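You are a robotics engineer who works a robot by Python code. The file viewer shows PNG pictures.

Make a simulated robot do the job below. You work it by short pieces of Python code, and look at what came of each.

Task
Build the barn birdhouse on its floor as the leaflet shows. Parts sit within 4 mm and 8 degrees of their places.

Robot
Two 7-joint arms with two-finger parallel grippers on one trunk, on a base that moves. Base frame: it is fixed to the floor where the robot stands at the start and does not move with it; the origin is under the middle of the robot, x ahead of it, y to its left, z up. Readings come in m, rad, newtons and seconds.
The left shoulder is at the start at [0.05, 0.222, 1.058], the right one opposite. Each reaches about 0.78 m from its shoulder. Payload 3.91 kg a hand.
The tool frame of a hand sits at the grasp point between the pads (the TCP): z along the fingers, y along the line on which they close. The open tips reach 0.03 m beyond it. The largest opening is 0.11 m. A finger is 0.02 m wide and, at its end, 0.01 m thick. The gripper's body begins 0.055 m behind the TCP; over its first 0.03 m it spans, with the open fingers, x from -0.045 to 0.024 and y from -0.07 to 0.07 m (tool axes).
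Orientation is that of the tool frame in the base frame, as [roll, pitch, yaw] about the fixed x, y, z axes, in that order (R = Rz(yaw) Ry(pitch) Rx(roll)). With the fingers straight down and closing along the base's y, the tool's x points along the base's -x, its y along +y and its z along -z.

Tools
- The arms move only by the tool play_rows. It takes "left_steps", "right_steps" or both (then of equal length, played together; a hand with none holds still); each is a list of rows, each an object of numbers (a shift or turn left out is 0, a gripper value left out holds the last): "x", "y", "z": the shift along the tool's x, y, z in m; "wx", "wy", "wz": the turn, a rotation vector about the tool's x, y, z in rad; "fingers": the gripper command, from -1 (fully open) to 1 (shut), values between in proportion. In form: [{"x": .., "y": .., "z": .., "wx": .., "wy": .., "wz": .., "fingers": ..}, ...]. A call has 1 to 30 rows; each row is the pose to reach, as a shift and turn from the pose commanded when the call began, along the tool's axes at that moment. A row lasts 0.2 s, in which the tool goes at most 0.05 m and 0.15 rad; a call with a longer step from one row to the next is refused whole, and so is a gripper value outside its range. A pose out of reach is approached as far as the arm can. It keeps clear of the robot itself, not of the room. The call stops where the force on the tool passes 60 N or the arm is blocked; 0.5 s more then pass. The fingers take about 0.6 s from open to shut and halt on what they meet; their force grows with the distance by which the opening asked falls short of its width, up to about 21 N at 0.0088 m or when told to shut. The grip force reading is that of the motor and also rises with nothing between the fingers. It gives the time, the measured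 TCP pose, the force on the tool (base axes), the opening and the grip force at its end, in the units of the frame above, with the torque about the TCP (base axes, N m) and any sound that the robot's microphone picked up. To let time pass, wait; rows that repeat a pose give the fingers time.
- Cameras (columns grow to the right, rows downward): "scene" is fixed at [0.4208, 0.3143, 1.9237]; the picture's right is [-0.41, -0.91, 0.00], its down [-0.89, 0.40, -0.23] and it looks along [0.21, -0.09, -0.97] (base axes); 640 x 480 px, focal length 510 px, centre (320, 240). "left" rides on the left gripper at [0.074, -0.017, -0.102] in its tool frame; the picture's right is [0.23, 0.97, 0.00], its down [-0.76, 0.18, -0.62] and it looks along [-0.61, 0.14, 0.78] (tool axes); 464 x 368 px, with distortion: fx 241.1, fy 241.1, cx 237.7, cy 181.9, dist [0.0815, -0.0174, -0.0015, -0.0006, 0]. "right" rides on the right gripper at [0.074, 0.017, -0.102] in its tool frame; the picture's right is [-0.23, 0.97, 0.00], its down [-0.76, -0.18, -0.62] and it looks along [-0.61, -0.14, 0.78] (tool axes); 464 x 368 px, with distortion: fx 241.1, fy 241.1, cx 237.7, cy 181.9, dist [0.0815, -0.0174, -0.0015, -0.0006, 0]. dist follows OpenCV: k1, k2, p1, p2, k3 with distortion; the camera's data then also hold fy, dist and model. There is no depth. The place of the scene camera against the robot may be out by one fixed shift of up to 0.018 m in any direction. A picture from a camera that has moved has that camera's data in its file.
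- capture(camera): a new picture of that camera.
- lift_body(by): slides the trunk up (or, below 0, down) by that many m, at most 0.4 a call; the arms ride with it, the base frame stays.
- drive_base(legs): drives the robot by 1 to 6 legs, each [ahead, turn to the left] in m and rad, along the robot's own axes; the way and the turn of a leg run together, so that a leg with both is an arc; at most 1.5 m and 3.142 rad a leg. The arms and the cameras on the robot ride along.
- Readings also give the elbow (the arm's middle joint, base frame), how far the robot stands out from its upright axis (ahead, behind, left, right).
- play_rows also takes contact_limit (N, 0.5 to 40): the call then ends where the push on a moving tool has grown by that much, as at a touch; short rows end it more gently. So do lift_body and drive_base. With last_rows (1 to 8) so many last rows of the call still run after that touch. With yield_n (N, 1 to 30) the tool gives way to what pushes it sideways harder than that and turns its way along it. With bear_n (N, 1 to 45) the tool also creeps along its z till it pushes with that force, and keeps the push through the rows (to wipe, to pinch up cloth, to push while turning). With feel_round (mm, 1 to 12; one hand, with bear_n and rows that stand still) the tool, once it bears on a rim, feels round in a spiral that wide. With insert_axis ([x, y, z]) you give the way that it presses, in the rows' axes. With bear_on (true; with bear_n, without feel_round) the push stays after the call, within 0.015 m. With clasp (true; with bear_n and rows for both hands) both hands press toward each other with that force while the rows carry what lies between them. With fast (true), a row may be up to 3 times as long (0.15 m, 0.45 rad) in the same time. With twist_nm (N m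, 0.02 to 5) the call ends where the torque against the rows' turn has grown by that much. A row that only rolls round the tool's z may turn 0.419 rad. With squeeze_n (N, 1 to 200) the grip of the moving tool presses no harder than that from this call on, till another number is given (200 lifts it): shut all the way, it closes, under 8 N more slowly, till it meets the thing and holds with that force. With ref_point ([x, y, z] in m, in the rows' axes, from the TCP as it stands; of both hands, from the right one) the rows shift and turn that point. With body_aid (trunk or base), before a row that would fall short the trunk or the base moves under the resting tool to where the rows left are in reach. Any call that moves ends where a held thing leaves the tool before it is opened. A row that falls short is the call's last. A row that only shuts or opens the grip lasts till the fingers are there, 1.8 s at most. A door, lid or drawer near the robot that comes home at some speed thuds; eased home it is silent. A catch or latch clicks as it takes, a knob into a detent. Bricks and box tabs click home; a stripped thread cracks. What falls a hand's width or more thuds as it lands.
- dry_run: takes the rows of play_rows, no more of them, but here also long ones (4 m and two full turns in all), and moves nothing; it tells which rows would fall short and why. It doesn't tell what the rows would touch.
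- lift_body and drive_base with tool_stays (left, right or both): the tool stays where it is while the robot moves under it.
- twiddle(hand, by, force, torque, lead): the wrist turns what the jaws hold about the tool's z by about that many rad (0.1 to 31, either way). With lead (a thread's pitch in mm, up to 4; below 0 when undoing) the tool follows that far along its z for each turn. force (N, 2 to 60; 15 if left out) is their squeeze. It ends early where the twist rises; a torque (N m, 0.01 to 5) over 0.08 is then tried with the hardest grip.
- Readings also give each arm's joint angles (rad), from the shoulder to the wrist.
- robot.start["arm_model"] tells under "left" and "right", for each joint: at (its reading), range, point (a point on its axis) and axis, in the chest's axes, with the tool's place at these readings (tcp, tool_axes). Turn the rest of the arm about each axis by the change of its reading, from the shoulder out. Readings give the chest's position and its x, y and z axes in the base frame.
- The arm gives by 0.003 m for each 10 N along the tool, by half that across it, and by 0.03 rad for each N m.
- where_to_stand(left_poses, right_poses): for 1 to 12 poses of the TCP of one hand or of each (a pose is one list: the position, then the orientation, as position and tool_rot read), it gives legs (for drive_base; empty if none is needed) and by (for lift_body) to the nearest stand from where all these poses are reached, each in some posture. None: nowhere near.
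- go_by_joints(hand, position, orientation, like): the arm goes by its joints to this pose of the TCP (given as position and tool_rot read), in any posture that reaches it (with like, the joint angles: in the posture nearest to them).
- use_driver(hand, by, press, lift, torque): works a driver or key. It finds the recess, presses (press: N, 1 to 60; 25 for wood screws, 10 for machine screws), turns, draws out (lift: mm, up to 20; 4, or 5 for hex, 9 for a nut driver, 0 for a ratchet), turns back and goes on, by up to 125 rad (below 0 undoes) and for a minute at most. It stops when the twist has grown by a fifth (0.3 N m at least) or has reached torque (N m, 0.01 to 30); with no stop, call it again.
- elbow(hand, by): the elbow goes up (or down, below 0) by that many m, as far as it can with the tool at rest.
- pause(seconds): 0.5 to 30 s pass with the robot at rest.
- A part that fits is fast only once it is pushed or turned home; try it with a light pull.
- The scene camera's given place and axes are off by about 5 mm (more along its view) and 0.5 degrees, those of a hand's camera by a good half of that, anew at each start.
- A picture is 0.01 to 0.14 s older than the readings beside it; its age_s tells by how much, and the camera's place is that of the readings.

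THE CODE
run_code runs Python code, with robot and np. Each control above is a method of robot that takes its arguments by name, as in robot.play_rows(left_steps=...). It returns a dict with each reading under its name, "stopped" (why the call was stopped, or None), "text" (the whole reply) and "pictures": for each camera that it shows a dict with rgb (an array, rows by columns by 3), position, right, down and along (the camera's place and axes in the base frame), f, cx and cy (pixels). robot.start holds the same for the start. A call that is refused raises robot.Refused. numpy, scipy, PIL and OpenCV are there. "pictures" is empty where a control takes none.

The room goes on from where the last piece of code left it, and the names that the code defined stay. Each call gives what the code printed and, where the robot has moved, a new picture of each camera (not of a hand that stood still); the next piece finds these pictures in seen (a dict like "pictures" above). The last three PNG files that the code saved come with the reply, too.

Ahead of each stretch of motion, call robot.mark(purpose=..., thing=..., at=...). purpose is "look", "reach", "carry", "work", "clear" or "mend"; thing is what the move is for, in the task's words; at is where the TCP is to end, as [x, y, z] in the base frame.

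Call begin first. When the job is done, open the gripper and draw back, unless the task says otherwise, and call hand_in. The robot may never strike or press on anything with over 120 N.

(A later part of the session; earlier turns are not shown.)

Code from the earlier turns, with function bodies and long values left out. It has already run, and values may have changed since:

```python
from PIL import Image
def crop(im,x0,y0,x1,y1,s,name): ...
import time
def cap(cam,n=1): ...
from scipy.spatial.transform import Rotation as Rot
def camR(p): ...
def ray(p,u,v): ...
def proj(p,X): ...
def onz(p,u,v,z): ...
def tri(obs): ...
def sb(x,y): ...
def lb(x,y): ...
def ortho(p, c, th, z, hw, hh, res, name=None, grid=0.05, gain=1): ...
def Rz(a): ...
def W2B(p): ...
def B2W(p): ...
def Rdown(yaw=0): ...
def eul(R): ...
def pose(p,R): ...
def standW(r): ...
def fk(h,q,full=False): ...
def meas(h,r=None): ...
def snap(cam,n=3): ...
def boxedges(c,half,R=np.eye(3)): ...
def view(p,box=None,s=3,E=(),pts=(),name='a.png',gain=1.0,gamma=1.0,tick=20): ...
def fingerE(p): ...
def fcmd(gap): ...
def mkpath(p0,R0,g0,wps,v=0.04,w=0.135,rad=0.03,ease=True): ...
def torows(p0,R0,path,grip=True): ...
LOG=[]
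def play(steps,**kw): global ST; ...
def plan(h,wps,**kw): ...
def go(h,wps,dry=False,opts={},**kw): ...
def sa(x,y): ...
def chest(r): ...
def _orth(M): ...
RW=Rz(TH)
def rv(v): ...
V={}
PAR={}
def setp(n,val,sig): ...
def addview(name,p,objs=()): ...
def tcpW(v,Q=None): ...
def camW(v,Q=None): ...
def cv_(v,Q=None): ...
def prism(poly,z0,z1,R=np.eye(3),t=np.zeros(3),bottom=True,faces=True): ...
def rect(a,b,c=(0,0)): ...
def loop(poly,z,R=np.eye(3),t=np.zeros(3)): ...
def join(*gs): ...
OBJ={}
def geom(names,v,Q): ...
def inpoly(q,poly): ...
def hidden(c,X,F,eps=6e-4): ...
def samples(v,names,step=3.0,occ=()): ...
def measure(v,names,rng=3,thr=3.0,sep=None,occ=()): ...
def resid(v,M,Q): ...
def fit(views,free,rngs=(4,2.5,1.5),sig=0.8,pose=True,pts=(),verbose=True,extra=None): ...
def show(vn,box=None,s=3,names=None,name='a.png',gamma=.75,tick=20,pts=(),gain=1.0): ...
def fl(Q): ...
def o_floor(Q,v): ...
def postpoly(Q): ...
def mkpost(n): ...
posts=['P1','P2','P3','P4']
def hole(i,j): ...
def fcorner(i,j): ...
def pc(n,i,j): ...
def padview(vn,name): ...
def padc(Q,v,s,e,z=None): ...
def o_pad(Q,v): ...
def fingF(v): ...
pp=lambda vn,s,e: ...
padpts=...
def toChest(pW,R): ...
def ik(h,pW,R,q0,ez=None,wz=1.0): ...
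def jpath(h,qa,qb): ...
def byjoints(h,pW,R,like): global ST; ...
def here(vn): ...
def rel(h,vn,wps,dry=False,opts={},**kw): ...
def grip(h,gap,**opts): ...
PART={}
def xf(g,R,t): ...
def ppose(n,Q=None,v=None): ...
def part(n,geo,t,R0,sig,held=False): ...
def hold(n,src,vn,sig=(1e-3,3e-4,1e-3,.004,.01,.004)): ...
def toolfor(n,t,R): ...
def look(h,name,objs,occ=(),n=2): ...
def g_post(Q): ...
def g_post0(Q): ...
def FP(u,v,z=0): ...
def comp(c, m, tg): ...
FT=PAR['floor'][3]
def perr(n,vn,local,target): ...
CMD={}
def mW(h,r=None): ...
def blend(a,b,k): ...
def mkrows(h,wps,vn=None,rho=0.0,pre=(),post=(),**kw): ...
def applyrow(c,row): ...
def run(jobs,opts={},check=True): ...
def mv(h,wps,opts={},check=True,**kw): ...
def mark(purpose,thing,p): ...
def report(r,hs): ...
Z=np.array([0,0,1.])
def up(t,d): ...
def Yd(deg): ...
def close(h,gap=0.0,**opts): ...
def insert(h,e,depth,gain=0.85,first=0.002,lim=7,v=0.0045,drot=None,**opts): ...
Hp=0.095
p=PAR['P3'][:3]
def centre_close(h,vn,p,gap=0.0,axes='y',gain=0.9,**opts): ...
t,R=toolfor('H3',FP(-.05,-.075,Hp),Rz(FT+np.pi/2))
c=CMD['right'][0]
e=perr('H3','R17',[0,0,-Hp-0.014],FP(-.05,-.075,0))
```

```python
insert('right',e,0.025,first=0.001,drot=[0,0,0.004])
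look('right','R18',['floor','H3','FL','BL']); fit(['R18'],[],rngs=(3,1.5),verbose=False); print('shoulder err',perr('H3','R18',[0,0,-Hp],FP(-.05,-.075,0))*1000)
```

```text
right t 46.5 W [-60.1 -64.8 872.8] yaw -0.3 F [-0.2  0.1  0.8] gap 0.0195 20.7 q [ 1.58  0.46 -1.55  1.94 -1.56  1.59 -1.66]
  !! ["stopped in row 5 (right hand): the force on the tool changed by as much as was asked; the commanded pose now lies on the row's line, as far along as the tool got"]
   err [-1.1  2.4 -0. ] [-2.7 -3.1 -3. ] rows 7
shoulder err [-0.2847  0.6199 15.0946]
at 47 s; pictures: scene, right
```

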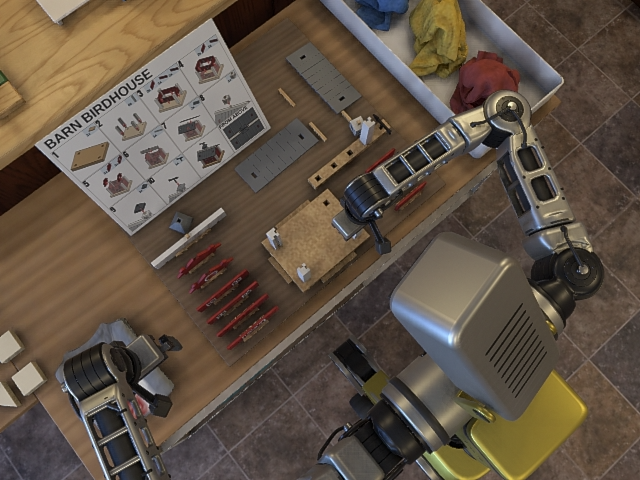

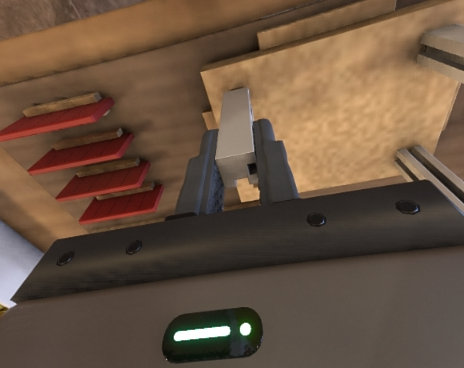

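```python
e=perr('H3','R18',[0,0,-Hp-0.015],FP(-.05,-.075,0)); print(e*1000)
insert('right',e,0.019,first=-0.0005,gain=1.4)
look('right','R19',['floor','H3','FL','BL']); fit(['R19'],[],rngs=(3,1.5),verbose=False); print('shoulder err',perr('H3','R19',[0,0,-Hp],FP(-.05,-.075,0))*1000)
```

```text
[-0.2558  0.5637  0.0947]
right t 48.4 W [-59.6 -67.5 858. ] yaw -0.3 F [ 0.7 -0.1  0.1] gap 0.0195 21.1 q [ 1.56  0.47 -1.57  1.94 -1.59  1.57 -1.67]
  !! ["stopped in row 6 (right hand): the force on the tool changed by as much as was asked; the commanded pose now lies on the row's line, as far along as the tool got"]
   err [-1.   0.4  0.1] [-2.7 -3.1 -3. ] rows 6
shoulder err [-0.0078 -0.3587  0.7552]
at 48 s; pictures: scene, right
```

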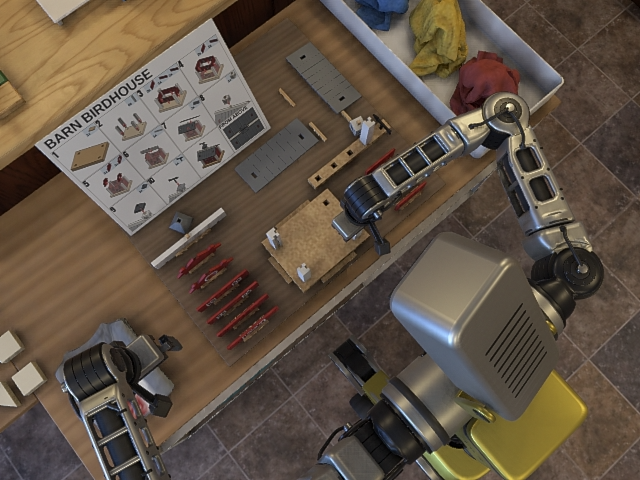

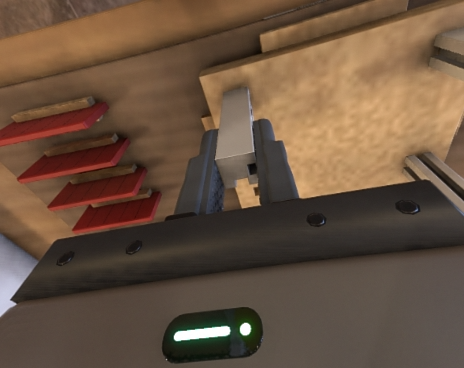

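```python
part('FR',g_post0,FP(-.05,-.075,Hp),Rz(FT+np.pi/2),[.001,.001,.001,.01,.01,.05])
c=CMD['right'][0]; p=PAR['P4'][:3]
mark('reach','post',p)
mv('right',[(up(c,0.058),Yd(0)),(up(p,0.058),Yd(0)),(up(p,-0.003),Yd(0))],pre=[(None,None,0.038)],rad=0.018,v=[0.035,0.045,0.025])
look('right','R20',['P4','floor']); fit(['R20'],[],rngs=(4,2,1.5)); print((here('R20')[0]-up(p,-0.003))*1000)
show('R20',(60,0,464,240),3.5);
```

```text
right t 51.2 W [  98.7 -240.5  855.2] yaw 0.2 F [0.2 0.1 0. ] gap 0.0375 0.2 q [ 1.53  0.66 -1.52  1.34 -1.61  1.59 -2.47]
   err [-1.8  0.3  0.4] [-2.6 -2.   1.5] rows 11
{'R20': (156, 0.22)}
  v_R20 [-0.3  1.7  1.5  0.4  0.2  0.3] +- [0.2 0.1 0.3 0.8 0.9 1. ]
[-1.7806  2.2569  1.9002]
at 51 s; pictures: scene, right, a.png
```

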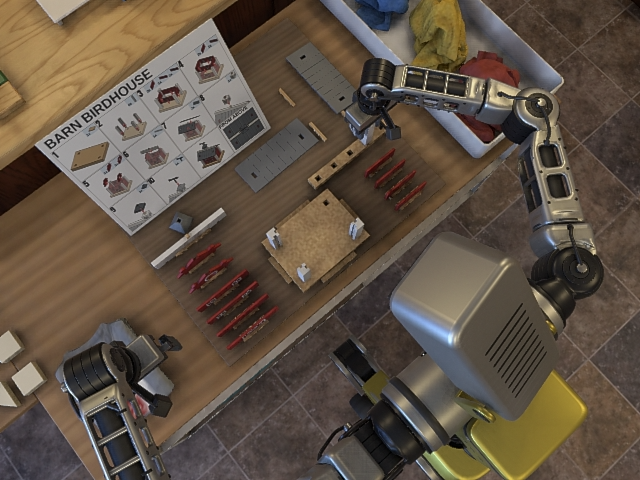

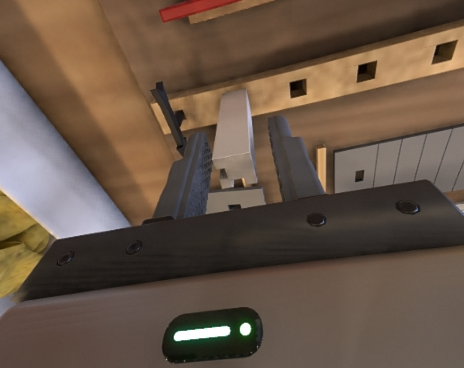

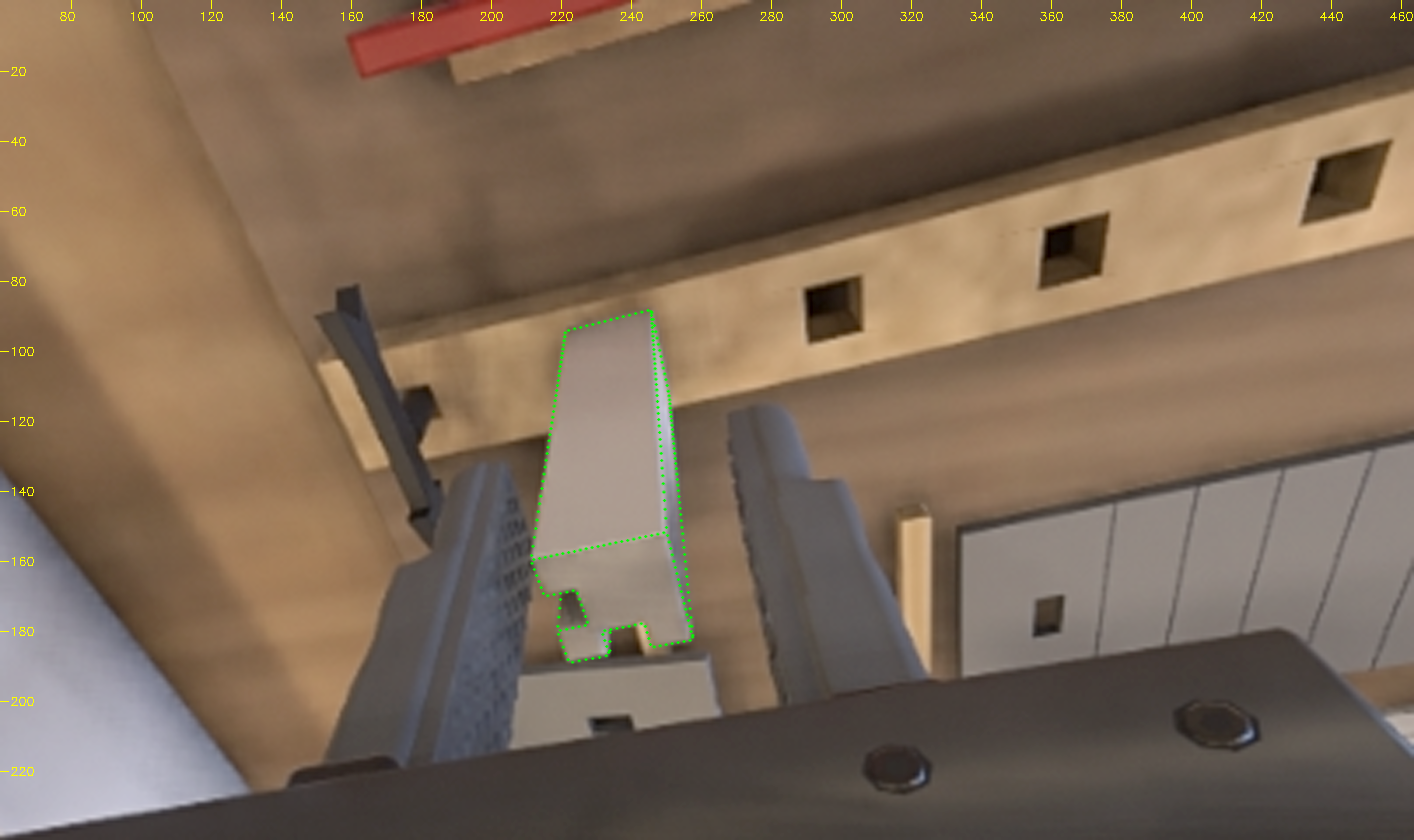

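```python
def torows(p0,R0,path,grip=True):
    rows=[]; last=np.zeros(3)
    for p,R,g in path:
        d=R0.T@(p-p0); wv=Rot.from_matrix(R0.T@R).as_rotvec(); a=np.linalg.norm(wv)
        if a>2.5 and wv@last<0: wv=wv*(a-2*np.pi)/a
        last=wv
        row=dict(x=d[0],y=d[1],z=d[2],wx=wv[0],wy=wv[1],wz=wv[2])
        if grip: row['fingers']=fcmd(g)
        rows.append({k:float(x) for k,x in row.items()})
    return rows
centre_close('right','R20',p)
look('right','R21',['P4']); fit(['R21'],[],rngs=(3,1.5),verbose=False)
hold('H4','P4','R21',sig=(6e-4,3e-4,6e-4,.003,.002,.004)); V['R21']['objs']=['H4']
fit(['R21'],['H4'],rngs=(2.5,1.5),pose=False)
t,R=toolfor('H4',FP(.05,-.075,Hp),Rz(FT+np.pi)); c=CMD['right'][0]
mark('carry','post',t)
mv('right',[(up(c,0.04),Yd(0)),(up((c+t)/2,0.05),Yd(-90)),(up(t,0.05),Yd(-170)),(up(t,0.021),R)],rad=0.012,w=0.146,v=[0.025,0.04,0.04,0.012])
look('right','R22',['floor','H4','FL','BL','FR']); fit(['R22'],['FR'],rngs=(4,2,1.5))
e=perr('H4','R22',[0,0,-Hp-0.015],FP(.05,-.075,0)); print('tip err',e*1000)
```

```text
right t 51.9 W [ 100.9 -242.1  854.5] yaw 0.2 F [-0.1  0.6 -0.6] gap 0.0196 20.9 q [ 1.53  0.66 -1.52  1.34 -1.61  1.59 -2.48]
   err [ 0.5  0.8 -0.3] [-2.6 -2.   1.5] rows 2
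{'R21': (72, 0.24)}
  H4 [-1.3 -0.4 -1.2 -1.7  0.8  1.2] +- [0.2 0.1 0.3 1.6 1.5 3.7]
right t 57.6 W [ 40.7 -66.7 881. ] yaw 179.3 F [-1.   0.3 -0.4] gap 0.0196 20.9 q [ 1.59  0.35 -1.55  1.49 -1.55  1.6   1.15]
   err [-1.2  0.1  0.1] [ 2.2  0.1 -1.8] rows 26
{'R22': (646, 0.3)}
  FR [-59.4 -67.  861.1  -0.8   0.1  -7.2] +- [ 1.   0.6  1.   8.2 10.  47.1]
  v_R22 [ 1.4 -1.  -0.5 -0.7  1.4  2.6] +- [0.1 0.1 0.1 0.8 0.7 0.6]
tip err [-0.3132 -0.9377  5.6078]
at 58 s; pictures: scene, right
```

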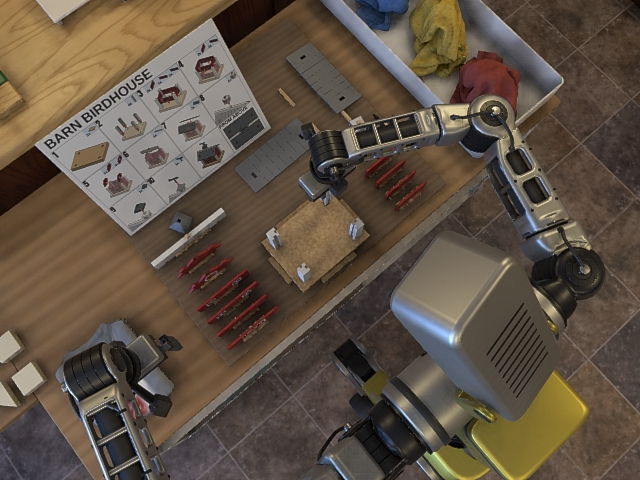

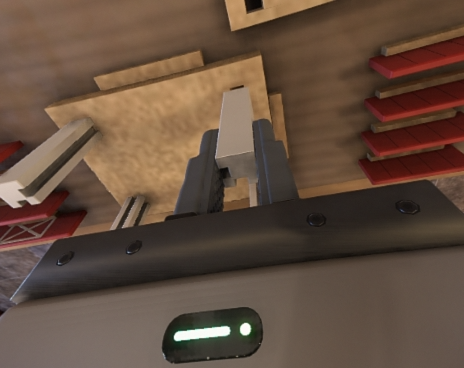

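```python
def hold(n,src,vn,sig=(6e-4,2e-4,6e-4,.002,.003,.002),y=0.0):
    R,t=ppose(src); tt,RR=here(vn); Rr=RR.T@R; Pm=np.round(Rr); w=Rot.from_matrix(Rr@Pm.T).as_rotvec()
    th_=RR.T@(t-tt)
    if y is not None: th_[1]=y
    part(n,PART[src]['geo'],th_,rv([0,w[1],0])@Pm,sig,True)
hold('H4','P4','R21'); V['R21']['objs']=[]
t0_=time.time()
allv=['S0','R1','R2p','R2','R3','R4','R5','R6','R7','R9','R11','R12','R13','R14','R15','R17','R19','R20','R22']
fit(allv,['m_scene','m_right','floor','post_d','pad','H1','H2','H3','H4','FL','BL','FR']+posts,rngs=(2,1.5),pts=padpts[:4])
print(time.time()-t0_)
FT=PAR['floor'][3]; Hp=PAR['post_d'][3]
print(np.array([PAR['v_'+n]*1000 for n in allv[1:]]).round(1).std(0))
e=perr('H4','R22',[0,0,-Hp-0.015],FP(.05,-.075,0)); print('tip err',e*1000)
for h_,vn,uv in [('H1','R9',(-.05,.075)),('H2','R14',(.05,.075)),('H3','R19',(-.05,-.075))]: print(perr(h_,vn,[0,0,-Hp],FP(*uv,0))*1000)
```

```text
{'S0': (298, 0.15), 'R1': (74, 0.11), 'R2p': (115, 0.14), 'R2': (446, 0.14), 'R3': (428, 0.13), 'R4': (213, 0.1), 'R5': (584, 0.12), 'R6': (694, 0.14), 'R7': (330, 0.1), 'R9': (298, 0.08), 'R11': (507, 0.15), 'R12': (510, 0.16), 'R13': (510, 0.12), 'R14': (581, 0.14), 'R15': (112, 0.13), 'R17': (612, 0.13), 'R19': (455, 0.13), 'R20': (157, 0.21), 'R22': (636, 0.13)}
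  m_scene [  2.   -2.2 -16.3  -7.8  -0.9  -1.4] +- [3.9 4.2 1.9 3.8 3.3 1.3]
  m_right [-1.7 -1.  -2.7 -4.1  2.8 -3.1] +- [0.2 0.1 0.3 0.7 0.8 0.8]
  floor [ -9.9   8.6 766.3   1.2] +- [0.2 0.2 0.4 1. ]
  post_d [10.1  3.4  4.9 94.8] +- [0.  0.  0.  0.1]
  pad [ 9.9  0.3 30.4  0.4 -0.1] +- [0.1 0.3 0.4 0.2 0.2]
  H1 [-1.  -0.1 -5.5 -4.7  2.6  1.5] +- [0.3 0.1 0.4 1.4 1.3 3.5]
  H2 [-2.3 -0.1 -2.9 -3.9  3.6  2.8] +- [0.3 0.1 0.4 1.3 1.3 3.5]
  H3 [-0.2 -0.  -3.1 -1.6  2.9  0.8] +- [0.3 0.1 0.4 1.8 1.4 3.7]
  H4 [-0.3 -0.3 -2.2  0.3  4.2  0.2] +- [0.3 0.1 0.4 1.5 2.1 2. ]
  FL [-60.2  83.3 861.7   1.   -2.   -5.3] +- [0.3 0.2 0.4 1.5 1.8 2.8]
  BL [ 39.5  83.8 861.    1.    0.7  -1.3] +- [0.3 0.3 0.4 2.2 1.6 4.1]
  FR [-59.4 -66.6 861.1   1.7  -0.3   0.6] +- [ 1.   0.6  1.   8.   9.9 47.2]
  P1 [100.1 -91.2 857.8   0.   -2.7   1. ] +- [0.3 0.2 0.4 1.4 1.3 5.4]
  P2 [ 100.  -141.2  857.8   -0.7   -1.1   -0.6] +- [0.2 0.2 0.4 1.  1.  3.7]
  P3 [ 100.1 -191.4  857.5   -0.9   -1.2    8.4] +- [0.3 0.2 0.4 0.9 0.9 2.7]
  P4 [ 100.  -241.4  857.5   -2.6   -2.    10.3] +- [0.3 0.2 0.4 1.  0.9 2.4]
  v_R22 [ 0.4 -0.6 -0.9 -0.5  0.2  0.3] +- [0.4 0.3 0.3 0.9 0.9 0.7]
29.092424392700195
[0.4233 0.5408 0.4359 0.4656 0.2909 0.5745]
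tip err [ 0.5964 -0.2796  6.0835]
[-0.0552 -0.0806  0.4613]
[-0.1913  0.0471  0.5902]
[ 0.796  -0.3993  0.2851]
at 58 s; pictures: none, as the robot has not moved
```

```python
insert('right',e,0.025,first=0.001,gain=1.0,drot=[0,0,0.005])
look('right','R23',['floor','H4','FL','BL']); fit(['R23'],[],rngs=(3,1.5),verbose=False); print('shoulder err',perr('H4','R23',[0,0,-Hp],FP(.05,-.075,0))*1000)
```

```text
right t 59.1 W [ 42.3 -66.2 872.7] yaw 179.4 F [ 0.3 -0.6  0.4] gap 0.0196 20.7 q [ 1.58  0.35 -1.55  1.49 -1.56  1.59  1.15]
  !! ["stopped in row 5 (right hand): the force on the tool changed by as much as was asked; the commanded pose now lies on the row's line, as far along as the tool got"]
   err [1.  0.3 0.1] [ 2.2  0.1 -5.8] rows 7
shoulder err [ 0.642   0.5616 12.8453]
at 59 s; pictures: scene, right
```

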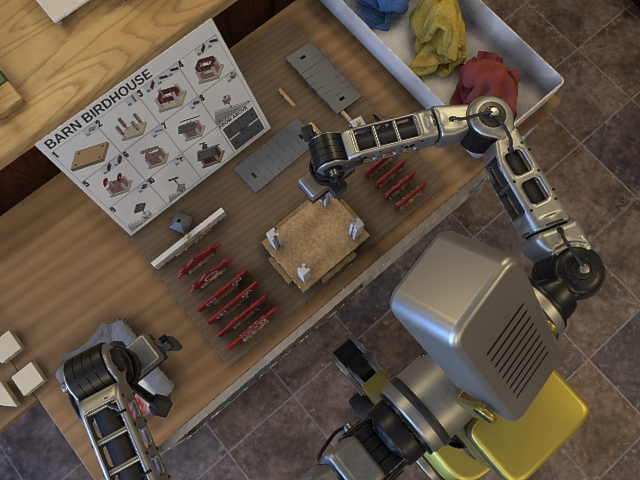

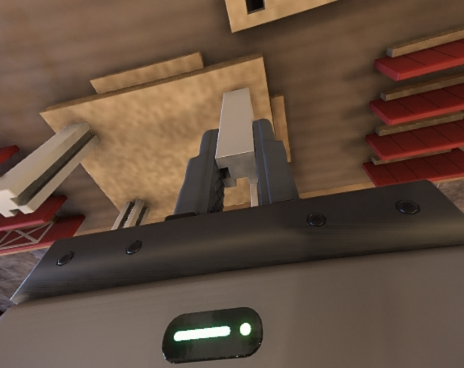

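```python
e=perr('H4','R23',[0,0,-Hp-0.013],FP(.05,-.075,0))
insert('right',e,0.017,first=-0.0003,gain=1.2)
look('right','R24',['floor','H4','FL','BL']); fit(['R24'],[],rngs=(3,1.5),verbose=False); print('shoulder err',perr('H4','R24',[0,0,-Hp],FP(.05,-.075,0))*1000)
```

```text
right t 60.5 W [ 39.3 -66.2 859.3] yaw 179.3 F [ 0.7 -0.8  4.5] gap 0.0196 20.7 q [ 1.55  0.35 -1.57  1.49 -1.58  1.57  1.15]
   err [-1.2  1.1  3.7] [ 0.2 -2.9 -7.8] rows 5
shoulder err [ 0.0307  0.0416 -0.4475]
at 60 s; pictures: scene, right
```

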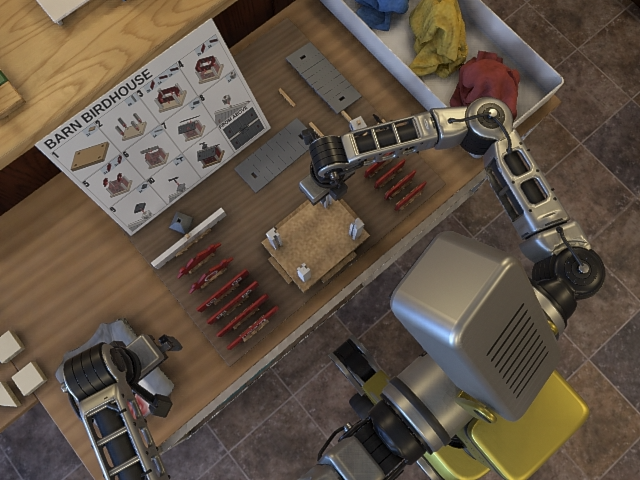

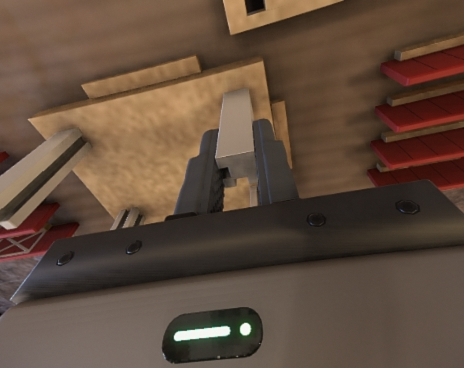

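```python
part('BR',g_post0,FP(.05,-.075,Hp),Rz(FT+np.pi),[.001,.001,.001,.01,.01,.05])
cS=cv_(V['S0'])
def px(vn,x,y,s=1,o=(0,0)): return (cv_(V[vn]),o[0]+(x+.5)/s-.5,o[1]+(y+.5)/s-.5)
# short wall nearest the post holder: top corners
print(tri([px('R2',418,402,3.2),px('R4',222,543,5,(250,0))]))
print(tri([px('R2',660,347,3.2),px('R4',604,452,5,(250,0))]))
print(tri([px('R2',425,413,3.2),px('R4',227,557,5,(250,0))]))
print('bottom',tri([px('R2',666,308,3.2),px('R4',545,398,5,(250,0))]))
print('mat',tri([px('R1',763,190,3.5,(40,30)),px('S0',1222,620,4,(140,30))]))
for xy in [(353,1272),(552,1110),(308,1222),(510,1062),(270,1170),(468,1012),(228,1120),(427,961)]:
    print(onz(*px('S0',*xy,4,(140,30)),0.785))
```

```text
(array([ 0.0315, -0.2712,  0.7869]), [array([-0.1, -0.2]), array([0. , 0.2])])
(array([ 0.0321, -0.1812,  0.7843]), [array([0. , 0.1]), array([ 0. , -0.1])])
(array([ 0.0353, -0.2704,  0.7877]), [array([-0.1, -0.4]), array([0. , 0.4])])
bottom (array([ 0.0304, -0.1819,  0.7489]), [array([-0. , -0.4]), array([-0. ,  0.3])])
mat (array([-0.1048, -0.3192,  0.7419]), [array([ 0.2, -0.9]), array([-0.1, -0.5])])
[-0.0754  0.3104  0.785 ]
[-0.0775  0.1736  0.785 ]
[-0.0387  0.3126  0.785 ]
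[-0.0422  0.1746  0.785 ]
[-0.0033  0.3113  0.785 ]
[-0.0056  0.1748  0.785 ]
[0.0331 0.3123 0.785 ]
[0.0315 0.1743 0.785 ]
at 60 s; pictures: none, as the robot has not moved
```

```python
setp('wall_d',[.003,.0445,.0695,.040],[.0007,.002,.002,.003])
def g_sw(Q): a,b,_,H=Q['wall_d']; return prism(rect(a,b),-H,0,bottom=False)
def g_lw(Q): a,_,b,H=Q['wall_d']; return prism(rect(a,b),-H,0,bottom=False)
SW=['SW1','SW2','SW3','SW4']; LW=['LW1','LW2','LW3','LW4']
for i,n in enumerate(SW): part(n,g_sw,[0.034-0.0365*(3-i),-0.2262,0.786],Rz(FT),[.003,.003,.003,.003,.02,.02])
for i,n in enumerate(LW): part(n,g_lw,[0.034-0.0365*(3-i),0.243,0.786],Rz(FT),[.003,.003,.003,.003,.02,.02])
PL=['FL','BL','FR','BR']
def addobjs(vns,objs):
    for n in vns: V[n]['objs']=V[n]['objs']+[o for o in objs if o not in V[n]['objs']]
def clone(vn,name,objs,occ=()):
    v=dict(V[vn]); v['name']=name; v['objs']=list(objs); v['occ']=list(occ); V[name]=v
    setp('v_'+name,PAR.get('v_'+vn,np.zeros(6)),[2e-4]*3+[6e-4]*3); return name
wv=[clone(n,n+'w',SW+(LW if n in('S0','R7','R9') else [])) for n in ['S0','R1','R2','R4','R5','R7','R9','R15','R17','R22']]
fit(wv,['wall_d']+SW+LW,rngs=(4,2.5,1.5),pose=False)
show('R22w',(340,10,464,200),5); show('R7w',(330,0,464,200),5,name='b.png');
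```

```text
{'S0w': (4, 0.06), 'R1w': (105, 0.09), 'R2w': (300, 0.31), 'R4w': (261, 0.11), 'R5w': (108, 0.33), 'R7w': (600, 0.16), 'R9w': (407, 0.23), 'R15w': (407, 0.3), 'R17w': (484, 0.2), 'R22w': (354, 0.48)}
  wall_d [ 2.4 44.6 69.3 40.3] +- [0.  0.1 0.5 3. ]
  SW1 [ -74.6 -226.   788.3   -2.    16.1   -1.8] +- [0.1 0.1 0.1 2.1 3.9 1.4]
  SW2 [ -38.8 -226.3  788.4    0.6   13.    -0.7] +- [0.  0.1 0.1 2.1 3.  1.1]
  SW3 [  -3.  -226.3  788.5    0.3    3.6   -0.9] +- [0.  0.1 0.1 2.2 3.2 1.4]
  SW4 [  32.6 -226.3  788.8   -1.3   -5.2   -0.5] +- [0.  0.1 0.1 2.2 3.3 1.3]
  LW1 [-76.3 242.1 791.   -0.3  27.8  10.6] +- [0.5 0.8 1.5 3.  6.6 3.4]
  LW2 [-39.9 242.5 789.9  -1.    3.9   2.5] +- [0.6 0.7 1.3 2.9 8.5 3.2]
  LW3 [ -4.9 241.9 790.9  -0.3  14.6   3. ] +- [ 0.8  0.7  1.1  2.9 11.4  3.6]
  LW4 [ 33.4 243.2 787.6  -0.    4.    2. ] +- [ 1.3  0.8  1.5  3.  18.   4.6]
at 60 s; pictures: a.png, b.png
```

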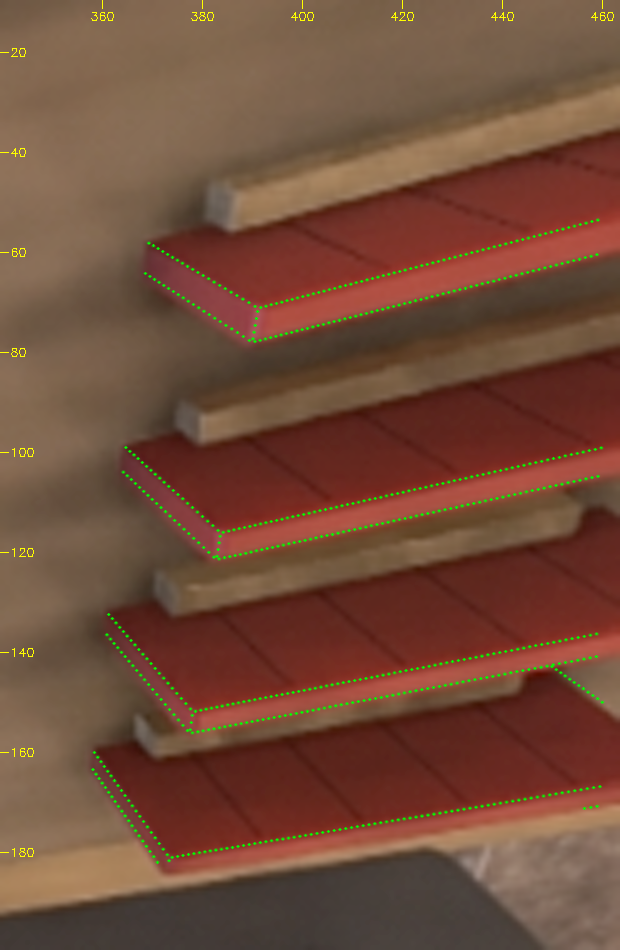

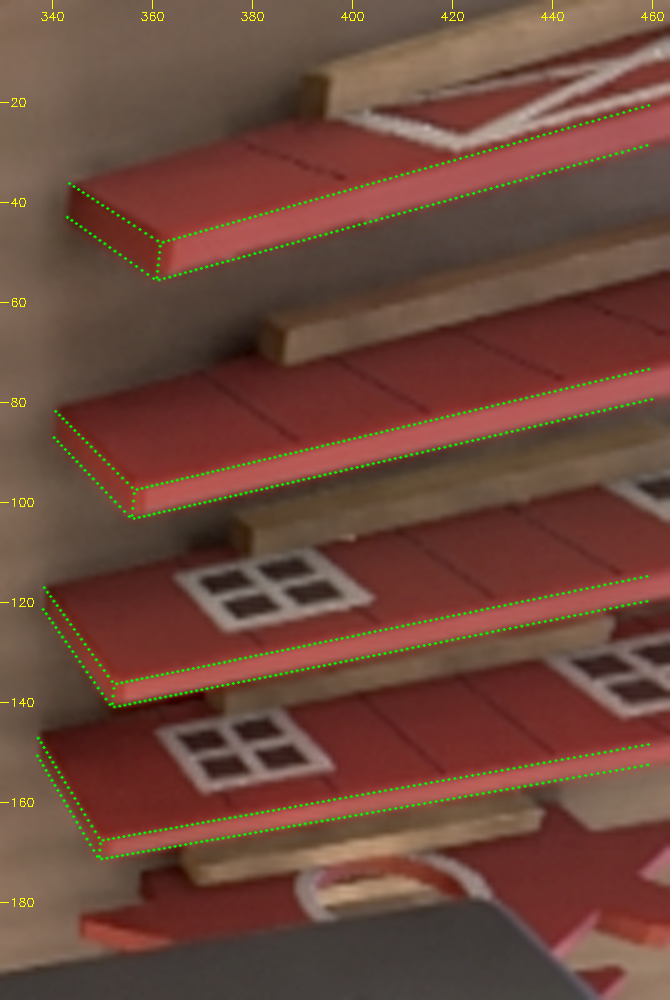

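```python
def g_sw(Q): a,b,_,H=Q['wall_d']; return prism(rect(a,b),-H,0)
def g_lw(Q): a,_,b,H=Q['wall_d']; return prism(rect(a,b),-H,0)
def regeo(n,g): PART[n]['geo']=g; OBJ[n]=lambda Q,v:xf(g(Q),*ppose(n,Q,v))
for n in SW: regeo(n,g_sw)
for n in LW: regeo(n,g_lw)
def mkrack(n,L):
    def f(Q,v):
        x=Q[n]; return join(*[prism(rect(.003,L,(s*.0062,0)),-.04,-.029,Rz(FT),x[:3]) for s in(-1,1)])
    OBJ['r'+n]=f
for n in SW+LW: mkrack(n,0.035)
for n in wv: V[n]['occ']=['r'+k for k in SW+LW]
wv=[n for n in wv if n!='S0w']
fit(wv,['wall_d']+SW+LW,rngs=(2,1.5),pose=False)
c=CMD['right'][0]; p=up(PAR['SW4'][:3],0.011)
mark('reach','short wall',p)
mv('right',[(up(c,0.06),Yd(-180)),(np.array([p[0],p[1]+0.03,0.91]),Yd(-110),0.024),(up(p,0.045),Yd(-90)),(p,Yd(-90))],pre=[(up(c,0.003),None,None),(None,None,0.038)],rad=0.018,v=[0.035,0.045,0.04,0.025])
look('right','R25',SW,occ=['r'+k for k in SW]); fit(['R25'],[],rngs=(4,2,1.5)); print((here('R25')[0]-p)*1000)
show('R25',(0,0,464,240),3);
```

```text
{'R1w': (113, 0.12), 'R2w': (303, 0.29), 'R4w': (272, 0.1), 'R5w': (66, 0.21), 'R7w': (674, 0.16), 'R9w': (488, 0.22), 'R15w': (421, 0.28), 'R17w': (496, 0.17), 'R22w': (395, 0.51)}
  wall_d [ 2.4 44.5 69.7 41.2] +- [0.  0.1 1.3 0.1]
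  SW1 [ -74.5 -226.2  788.3   -1.9   17.2   -0.9] +- [0.  0.1 0.1 2.1 3.3 1.3]
  SW2 [ -38.8 -226.4  788.4    0.3   14.6   -1. ] +- [0.  0.1 0.1 2.  2.4 1.1]
  SW3 [  -3.1 -226.3  788.5   -0.1    7.1   -1.7] +- [0.  0.1 0.1 2.2 2.6 1.3]
  SW4 [  32.6 -226.2  788.9   -1.7   -2.8   -1.3] +- [0.  0.1 0.1 2.2 2.3 1.3]
  LW1 [-75.9 243.  790.2   1.1   8.5   9.5] +- [0.5 1.4 1.4 2.7 3.4 3.1]
  LW2 [-40.3 242.8 790.6   0.1  -0.4   3.7] +- [0.6 1.4 1.1 2.7 4.  3. ]
  LW3 [ -4.9 242.6 790.9   0.8  -0.9   5.1] +- [0.7 1.4 1.  2.7 5.2 3.4]
  LW4 [ 32.7 243.  788.5  -0.2   2.4   0.4] +- [1.4 3.  1.7 3.  7.7 3.9]
right t 64.6 W [  31.9 -224.   801. ] yaw -90.2 F [-0.2  0.2 -0.2] gap 0.0238 0.1 q [ 1.41  0.79 -1.57  1.67 -1.7   1.47 -0.68]
   err [-0.7  2.2  1.1] [-4.  -1.6 -3.9] rows 18
{'R25': (554, 0.28)}
  v_R25 [ 0.5  0.3 -1.3  0.9  0.3 -0.4] +- [0.1 0.1 0.1 0.9 0.9 0.6]
[-0.5576  1.7137 -0.3127]
at 65 s; pictures: scene, right, a.png
```

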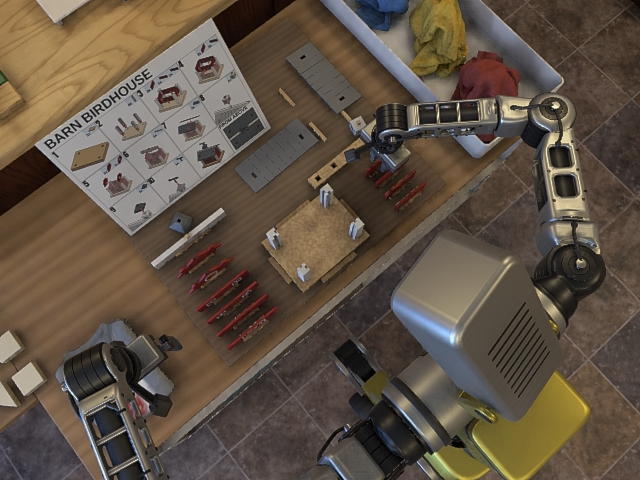

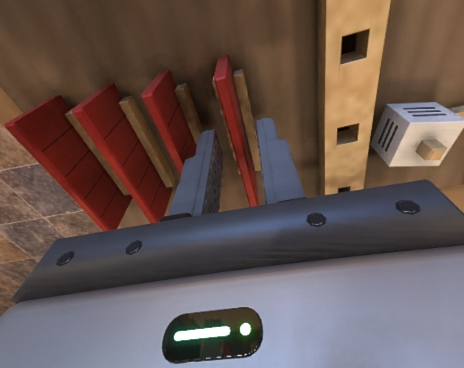

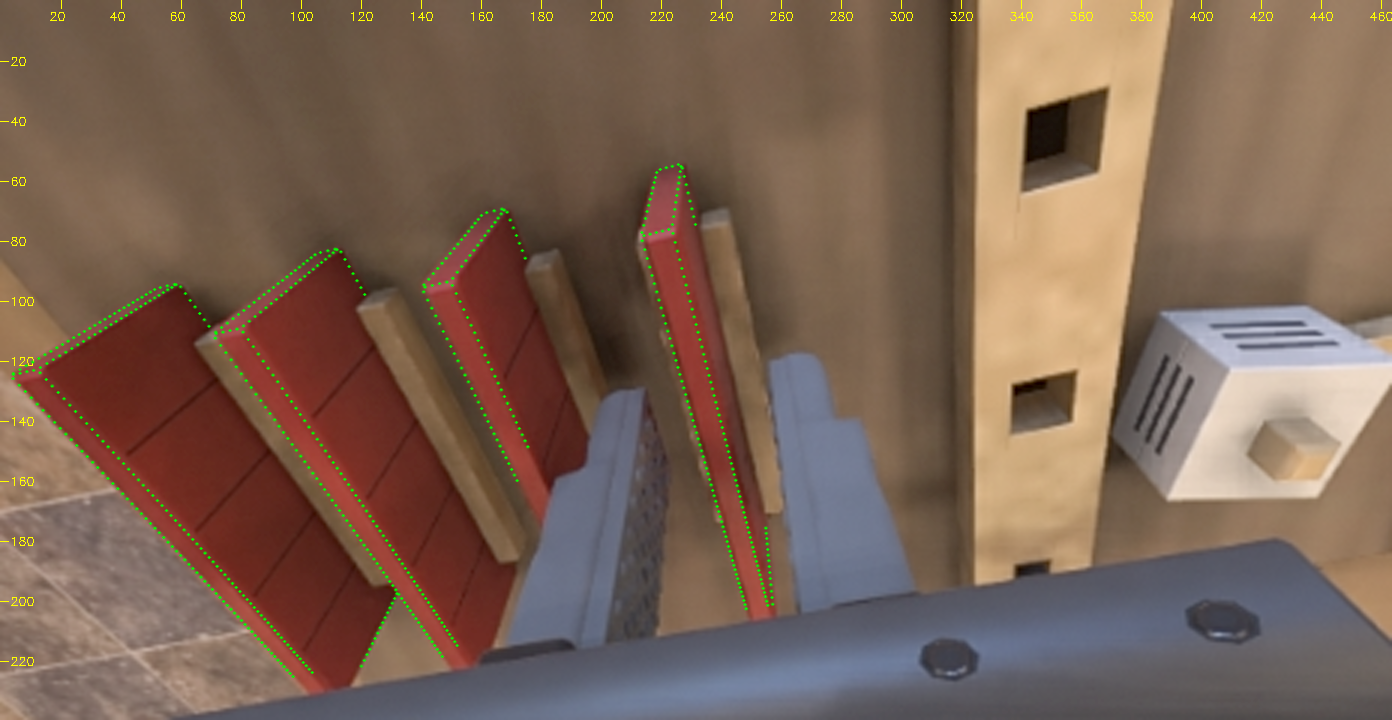

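```python
centre_close('right','R25',p)
look('right','R26',SW[:3],occ=['r'+k for k in SW]+['SW4']); fit(['R26'],[],rngs=(3,1.5),verbose=False)
hold('HW','SW4','R26'); V['R26']['objs']+=['HW']; V['R26']['occ']=['r'+k for k in SW]
fit(['R26'],['HW'],rngs=(2.5,1.5))
def wallpose(n,uv,yaw,ds,zb,al):
    """tool pose for held wall n: bottom centre at house place uv, shifted ds along the wall toward its far end (local -y), zb over the floor, near end (local +y) low by al"""
    Rw=Rz(FT+np.radians(yaw))@rv([-np.radians(al),0,0]); H=PAR['wall_d'][3]
    b=FP(*uv,zb)+Rz(FT+np.radians(yaw))@np.array([0,-ds,0])
    return toolfor(n,b+Rw@np.array([0,0,H]),Rw)
t,R=wallpose('HW',(0,.075),90,0.0015,Hp+0.0075,3); c=CMD['right'][0]; print(t)
mark('carry','short wall',wallpose('HW',(0,.075),90,0,0,0)[0])
mv('right',[(up(c,0.05),Yd(-90)),(np.array([c[0]-0.01,c[1]+0.04,t[2]+0.02]),Yd(-70)),(up(t,0.022),R),(t,R)],rad=0.03,v=[0.03,0.04,0.045,0.01])
look('right','R27',['floor','HW']+PL); fit(['R27'],['FR','BR'],rngs=(4,2,1.5))
show('R27',(0,0,464,240),3);
```

```text
right t 65.2 W [  32.8 -224.3  800.9] yaw -90.1 F [ 2.5 -0.4 -0.6] gap 0.0049 21.6 q [ 1.41  0.79 -1.57  1.68 -1.7   1.47 -0.68]
   err [0.2 2.  1. ] [-4.  -5.6 -2.9] rows 1
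{'R26': (525, 0.36)}
  HW [-1.8  0.2 11.1 -0.5 -1.   0.8] +- [0.1 0.1 0.5 1.8 2.5 1.8]
  v_R26 [-0.8  0.2 -1.   0.6  0.8  0.6] +- [0.1 0.1 0.2 0.9 0.9 0.6]
[-0.013   0.0834  0.9208]
right t 69.1 W [-13.7  84.8 921.9] yaw -0.2 F [0.6 0.3 0.2] gap 0.0048 20.8 q [ 1.64 -0.07 -1.48  1.33 -1.58  1.67 -1.74]
   err [-0.7  1.4  1.1] [ 2.1 -4.  -5.2] rows 17
{'R27': (798, 0.17)}
  FR [-59.6 -67.2 861.7   5.9   0.8  -1.9] +- [0.2 0.5 0.5 3.4 1.8 4.8]
  BR [ 40.4 -66.9 861.6  -0.7  -2.8  -0.9] +- [0.4 0.5 0.5 4.2 3.4 7.6]
  v_R27 [-0.6 -0.5  0.7 -0.3 -0.5  0.2] +- [0.1 0.1 0.2 0.6 0.7 0.6]
at 69 s; pictures: scene, right, a.png
```

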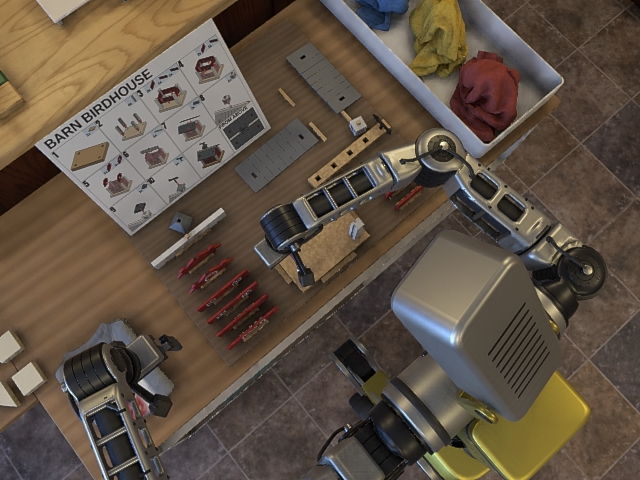

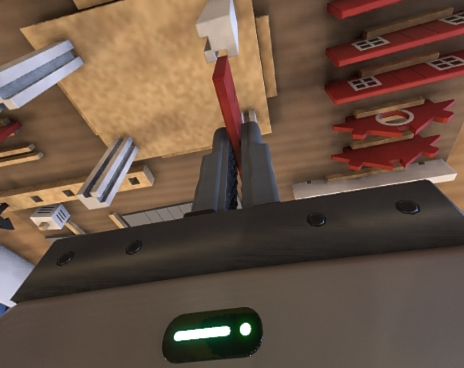

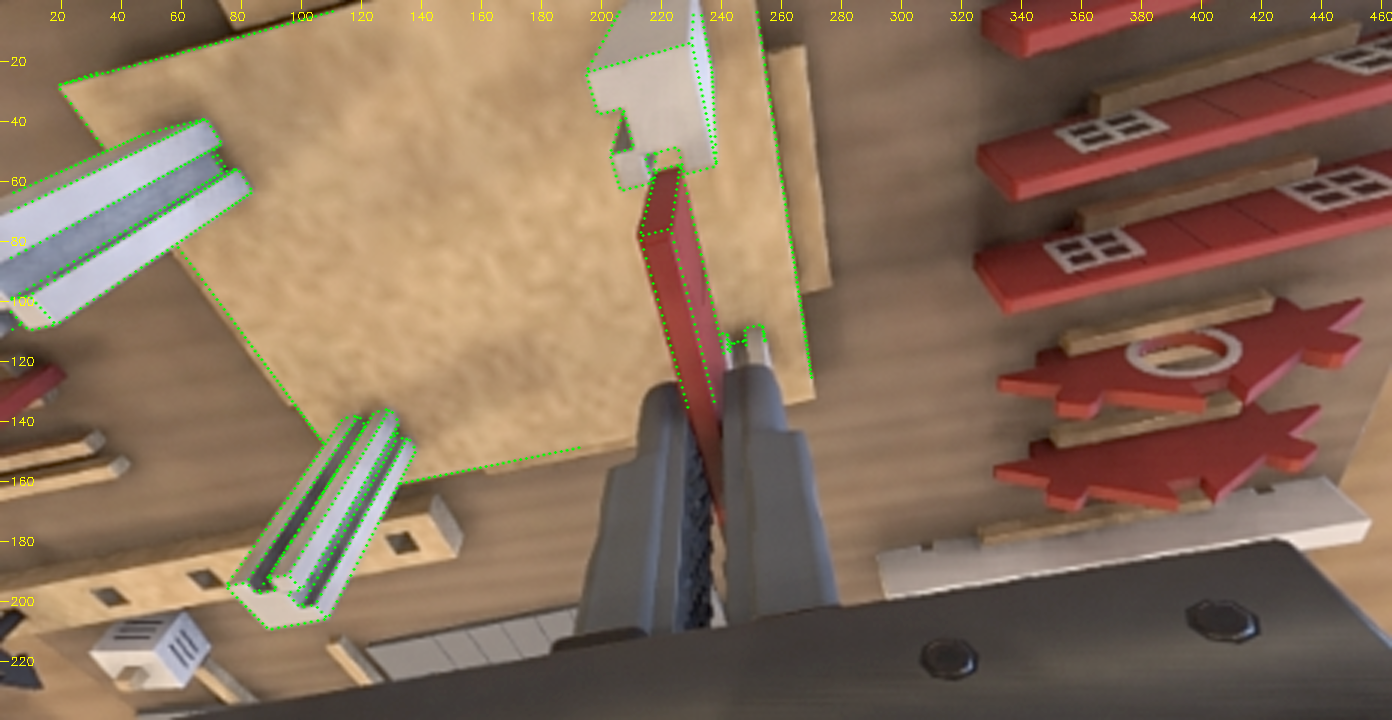

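```python
def wallerr(n,vn,uv,yaw,L):
    H=PAR['wall_d'][3]; Rr=Rz(FT+np.radians(yaw)); o=[]
    for s in(1,-1):
        o.append(Rr.T@perr(n,vn,[0,s*L,-H],FP(*uv,Hp)+Rr@[0,s*L,0]))
    print('corner err (across, toward near, up) near',(o[0]*1000).round(1),'far',(o[1]*1000).round(1)); return o
def wallin(h,n,vn,uv,yaw,L,zseat,rho=0.85,al=None,lim=3,pf=None,push=0.001):
    pf=pf or wallpose; al=al or np.degrees(0.0024/L); d=L*np.radians(al)
    W_=lambda ds,zb,a:pf(n,uv,yaw,ds,zb,a)
    wps=[W_(.0015,Hp+d+.003,al),W_(.0015,Hp+d-.002,al),W_(-push,Hp+d-.0027,al),W_(-push,Hp-d-.0025,al),W_(0,Hp-.012,0)]
    if zseat<Hp-0.025: wps+=[W_(0,zseat+.005,0)]; v=[.003,.003,.002,.003,.004,.012,.003]
    else: v=[.003,.003,.002,.003,.004,.003]
    wps+=[W_(0,zseat-.004,0)]
    return mv(h,wps,vn=vn,rho=rho,rad=0.0,v=v,ease=False,opts=dict(contact_limit=lim))
fit(['R27'],['HW'],rngs=(1.5,),verbose=False); print(PAR['HW']*1000)
wallerr('HW','R27',(0,.075),90,.0445)
wallin('right','HW','R27',(0,.075),90,.0445,0.0)
look('right','R28',['floor','HW']+PL); fit(['R28'],[],rngs=(3,1.5)); wallerr('HW','R28',(0,.075),90,.0445);
```

```text
[-1.7731 -0.111  10.6238 -1.8754 -0.7913 -0.5002]
corner err (across, toward near, up) near [ 0.6 -0.9  7.2] far [ 0.3 -0.8 12.1]
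right t 70.4 W [-10.9  84.5 913.9] yaw -0.2 F [-1.3  0.3  2. ] gap 0.0048 21.3 q [ 1.62 -0.07 -1.48  1.33 -1.6   1.65 -1.74]
  !! ["stopped in row 4 (right hand): the force on the tool changed by as much as was asked; the commanded pose now lies on the row's line, as far along as the tool got"]
   err [ 1.6  1.3 -0. ] [ 4.5 -6.6 -7.8] rows 18
{'R28': (807, 0.14)}
  v_R28 [-0.4 -0.7  0.2 -0.6  0.7 -0.5] +- [0.1 0.1 0.1 0.6 0.5 0.3]
corner err (across, toward near, up) near [ 0.2 -2.7 -1.5] far [-0.2 -2.6  3.5]
at 70 s; pictures: scene, right
```

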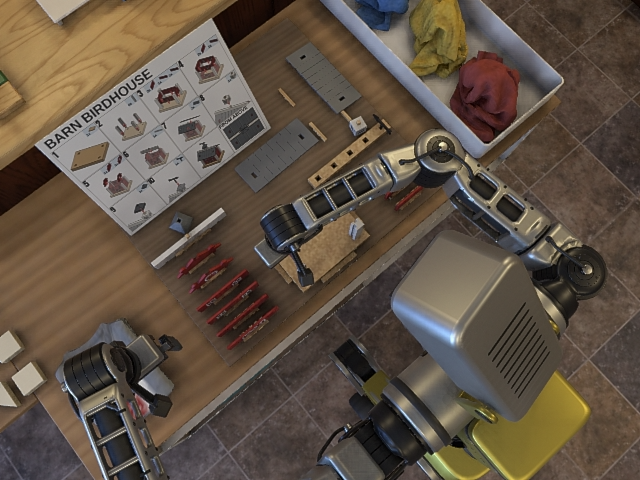

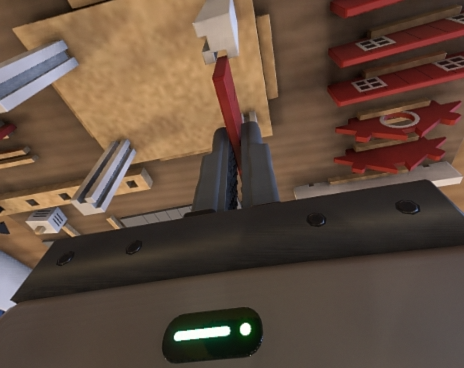

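```python
print(LOG[-1]['text'])
a=show('R28',(185,0,275,130),8,name=None,tick=10); b=show('R28',(185,0,275,130),8,names=[],name=None,tick=10)
Image.fromarray(np.concatenate([a,b],1)).save('a.png')
```

```text
t: 70.4
left_position: [0.5233, 0.5934, 1.0285]
left_tool_rot: [-3.141, 0.001, -2.858]
left_force: [-0.1, -1.2, 1.0]
left_ft_torque: [-0.03, 0.0, 0.0]
left_finger_gap: 0.11
left_finger_force: 0.0
left_joint angles: [-0.229, 2.154, 0.271, 1.648, 2.135, -1.527, 0.215]
left_elbow: [0.2379, 0.5569, 1.2187]
right_position: [0.643, 0.29, 0.9139]
right_tool_rot: [3.14, 0.059, -2.861]
right_force: [-1.3, -0.1, 2.0]
right_ft_torque: [0.03, -0.08, 0.0]
right_finger_gap: 0.0048
right_finger_force: 21.3
right_joint angles: [1.621, -0.068, -1.485, 1.333, -1.597, 1.653, -1.74]
right_elbow: [0.6454, -0.0, 1.0747]
right joints allow a turn about the tool's z of: [4.712, -1.222]
trunk travel left (down, up): [-0.302, 0.181]
robot x, y, heading: [0.2603, 0.0781, 0.277]
stands out: [0.464, 0.293, 0.535, 0.293]
chest position: [0.2628, 0.0779, 1.0594]
chest axes: [[0.9607, 0.2777, 0.0002], [-0.2777, 0.9607, 0.0001], [-0.0002, -0.0001, 1.0]]
stops so far: 1
stopped in row 4 (right hand): the force on the tool changed by as much as was asked; the commanded pose now lies on the row's line, as far along as the tool got
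at 70 s; pictures: a.png
```

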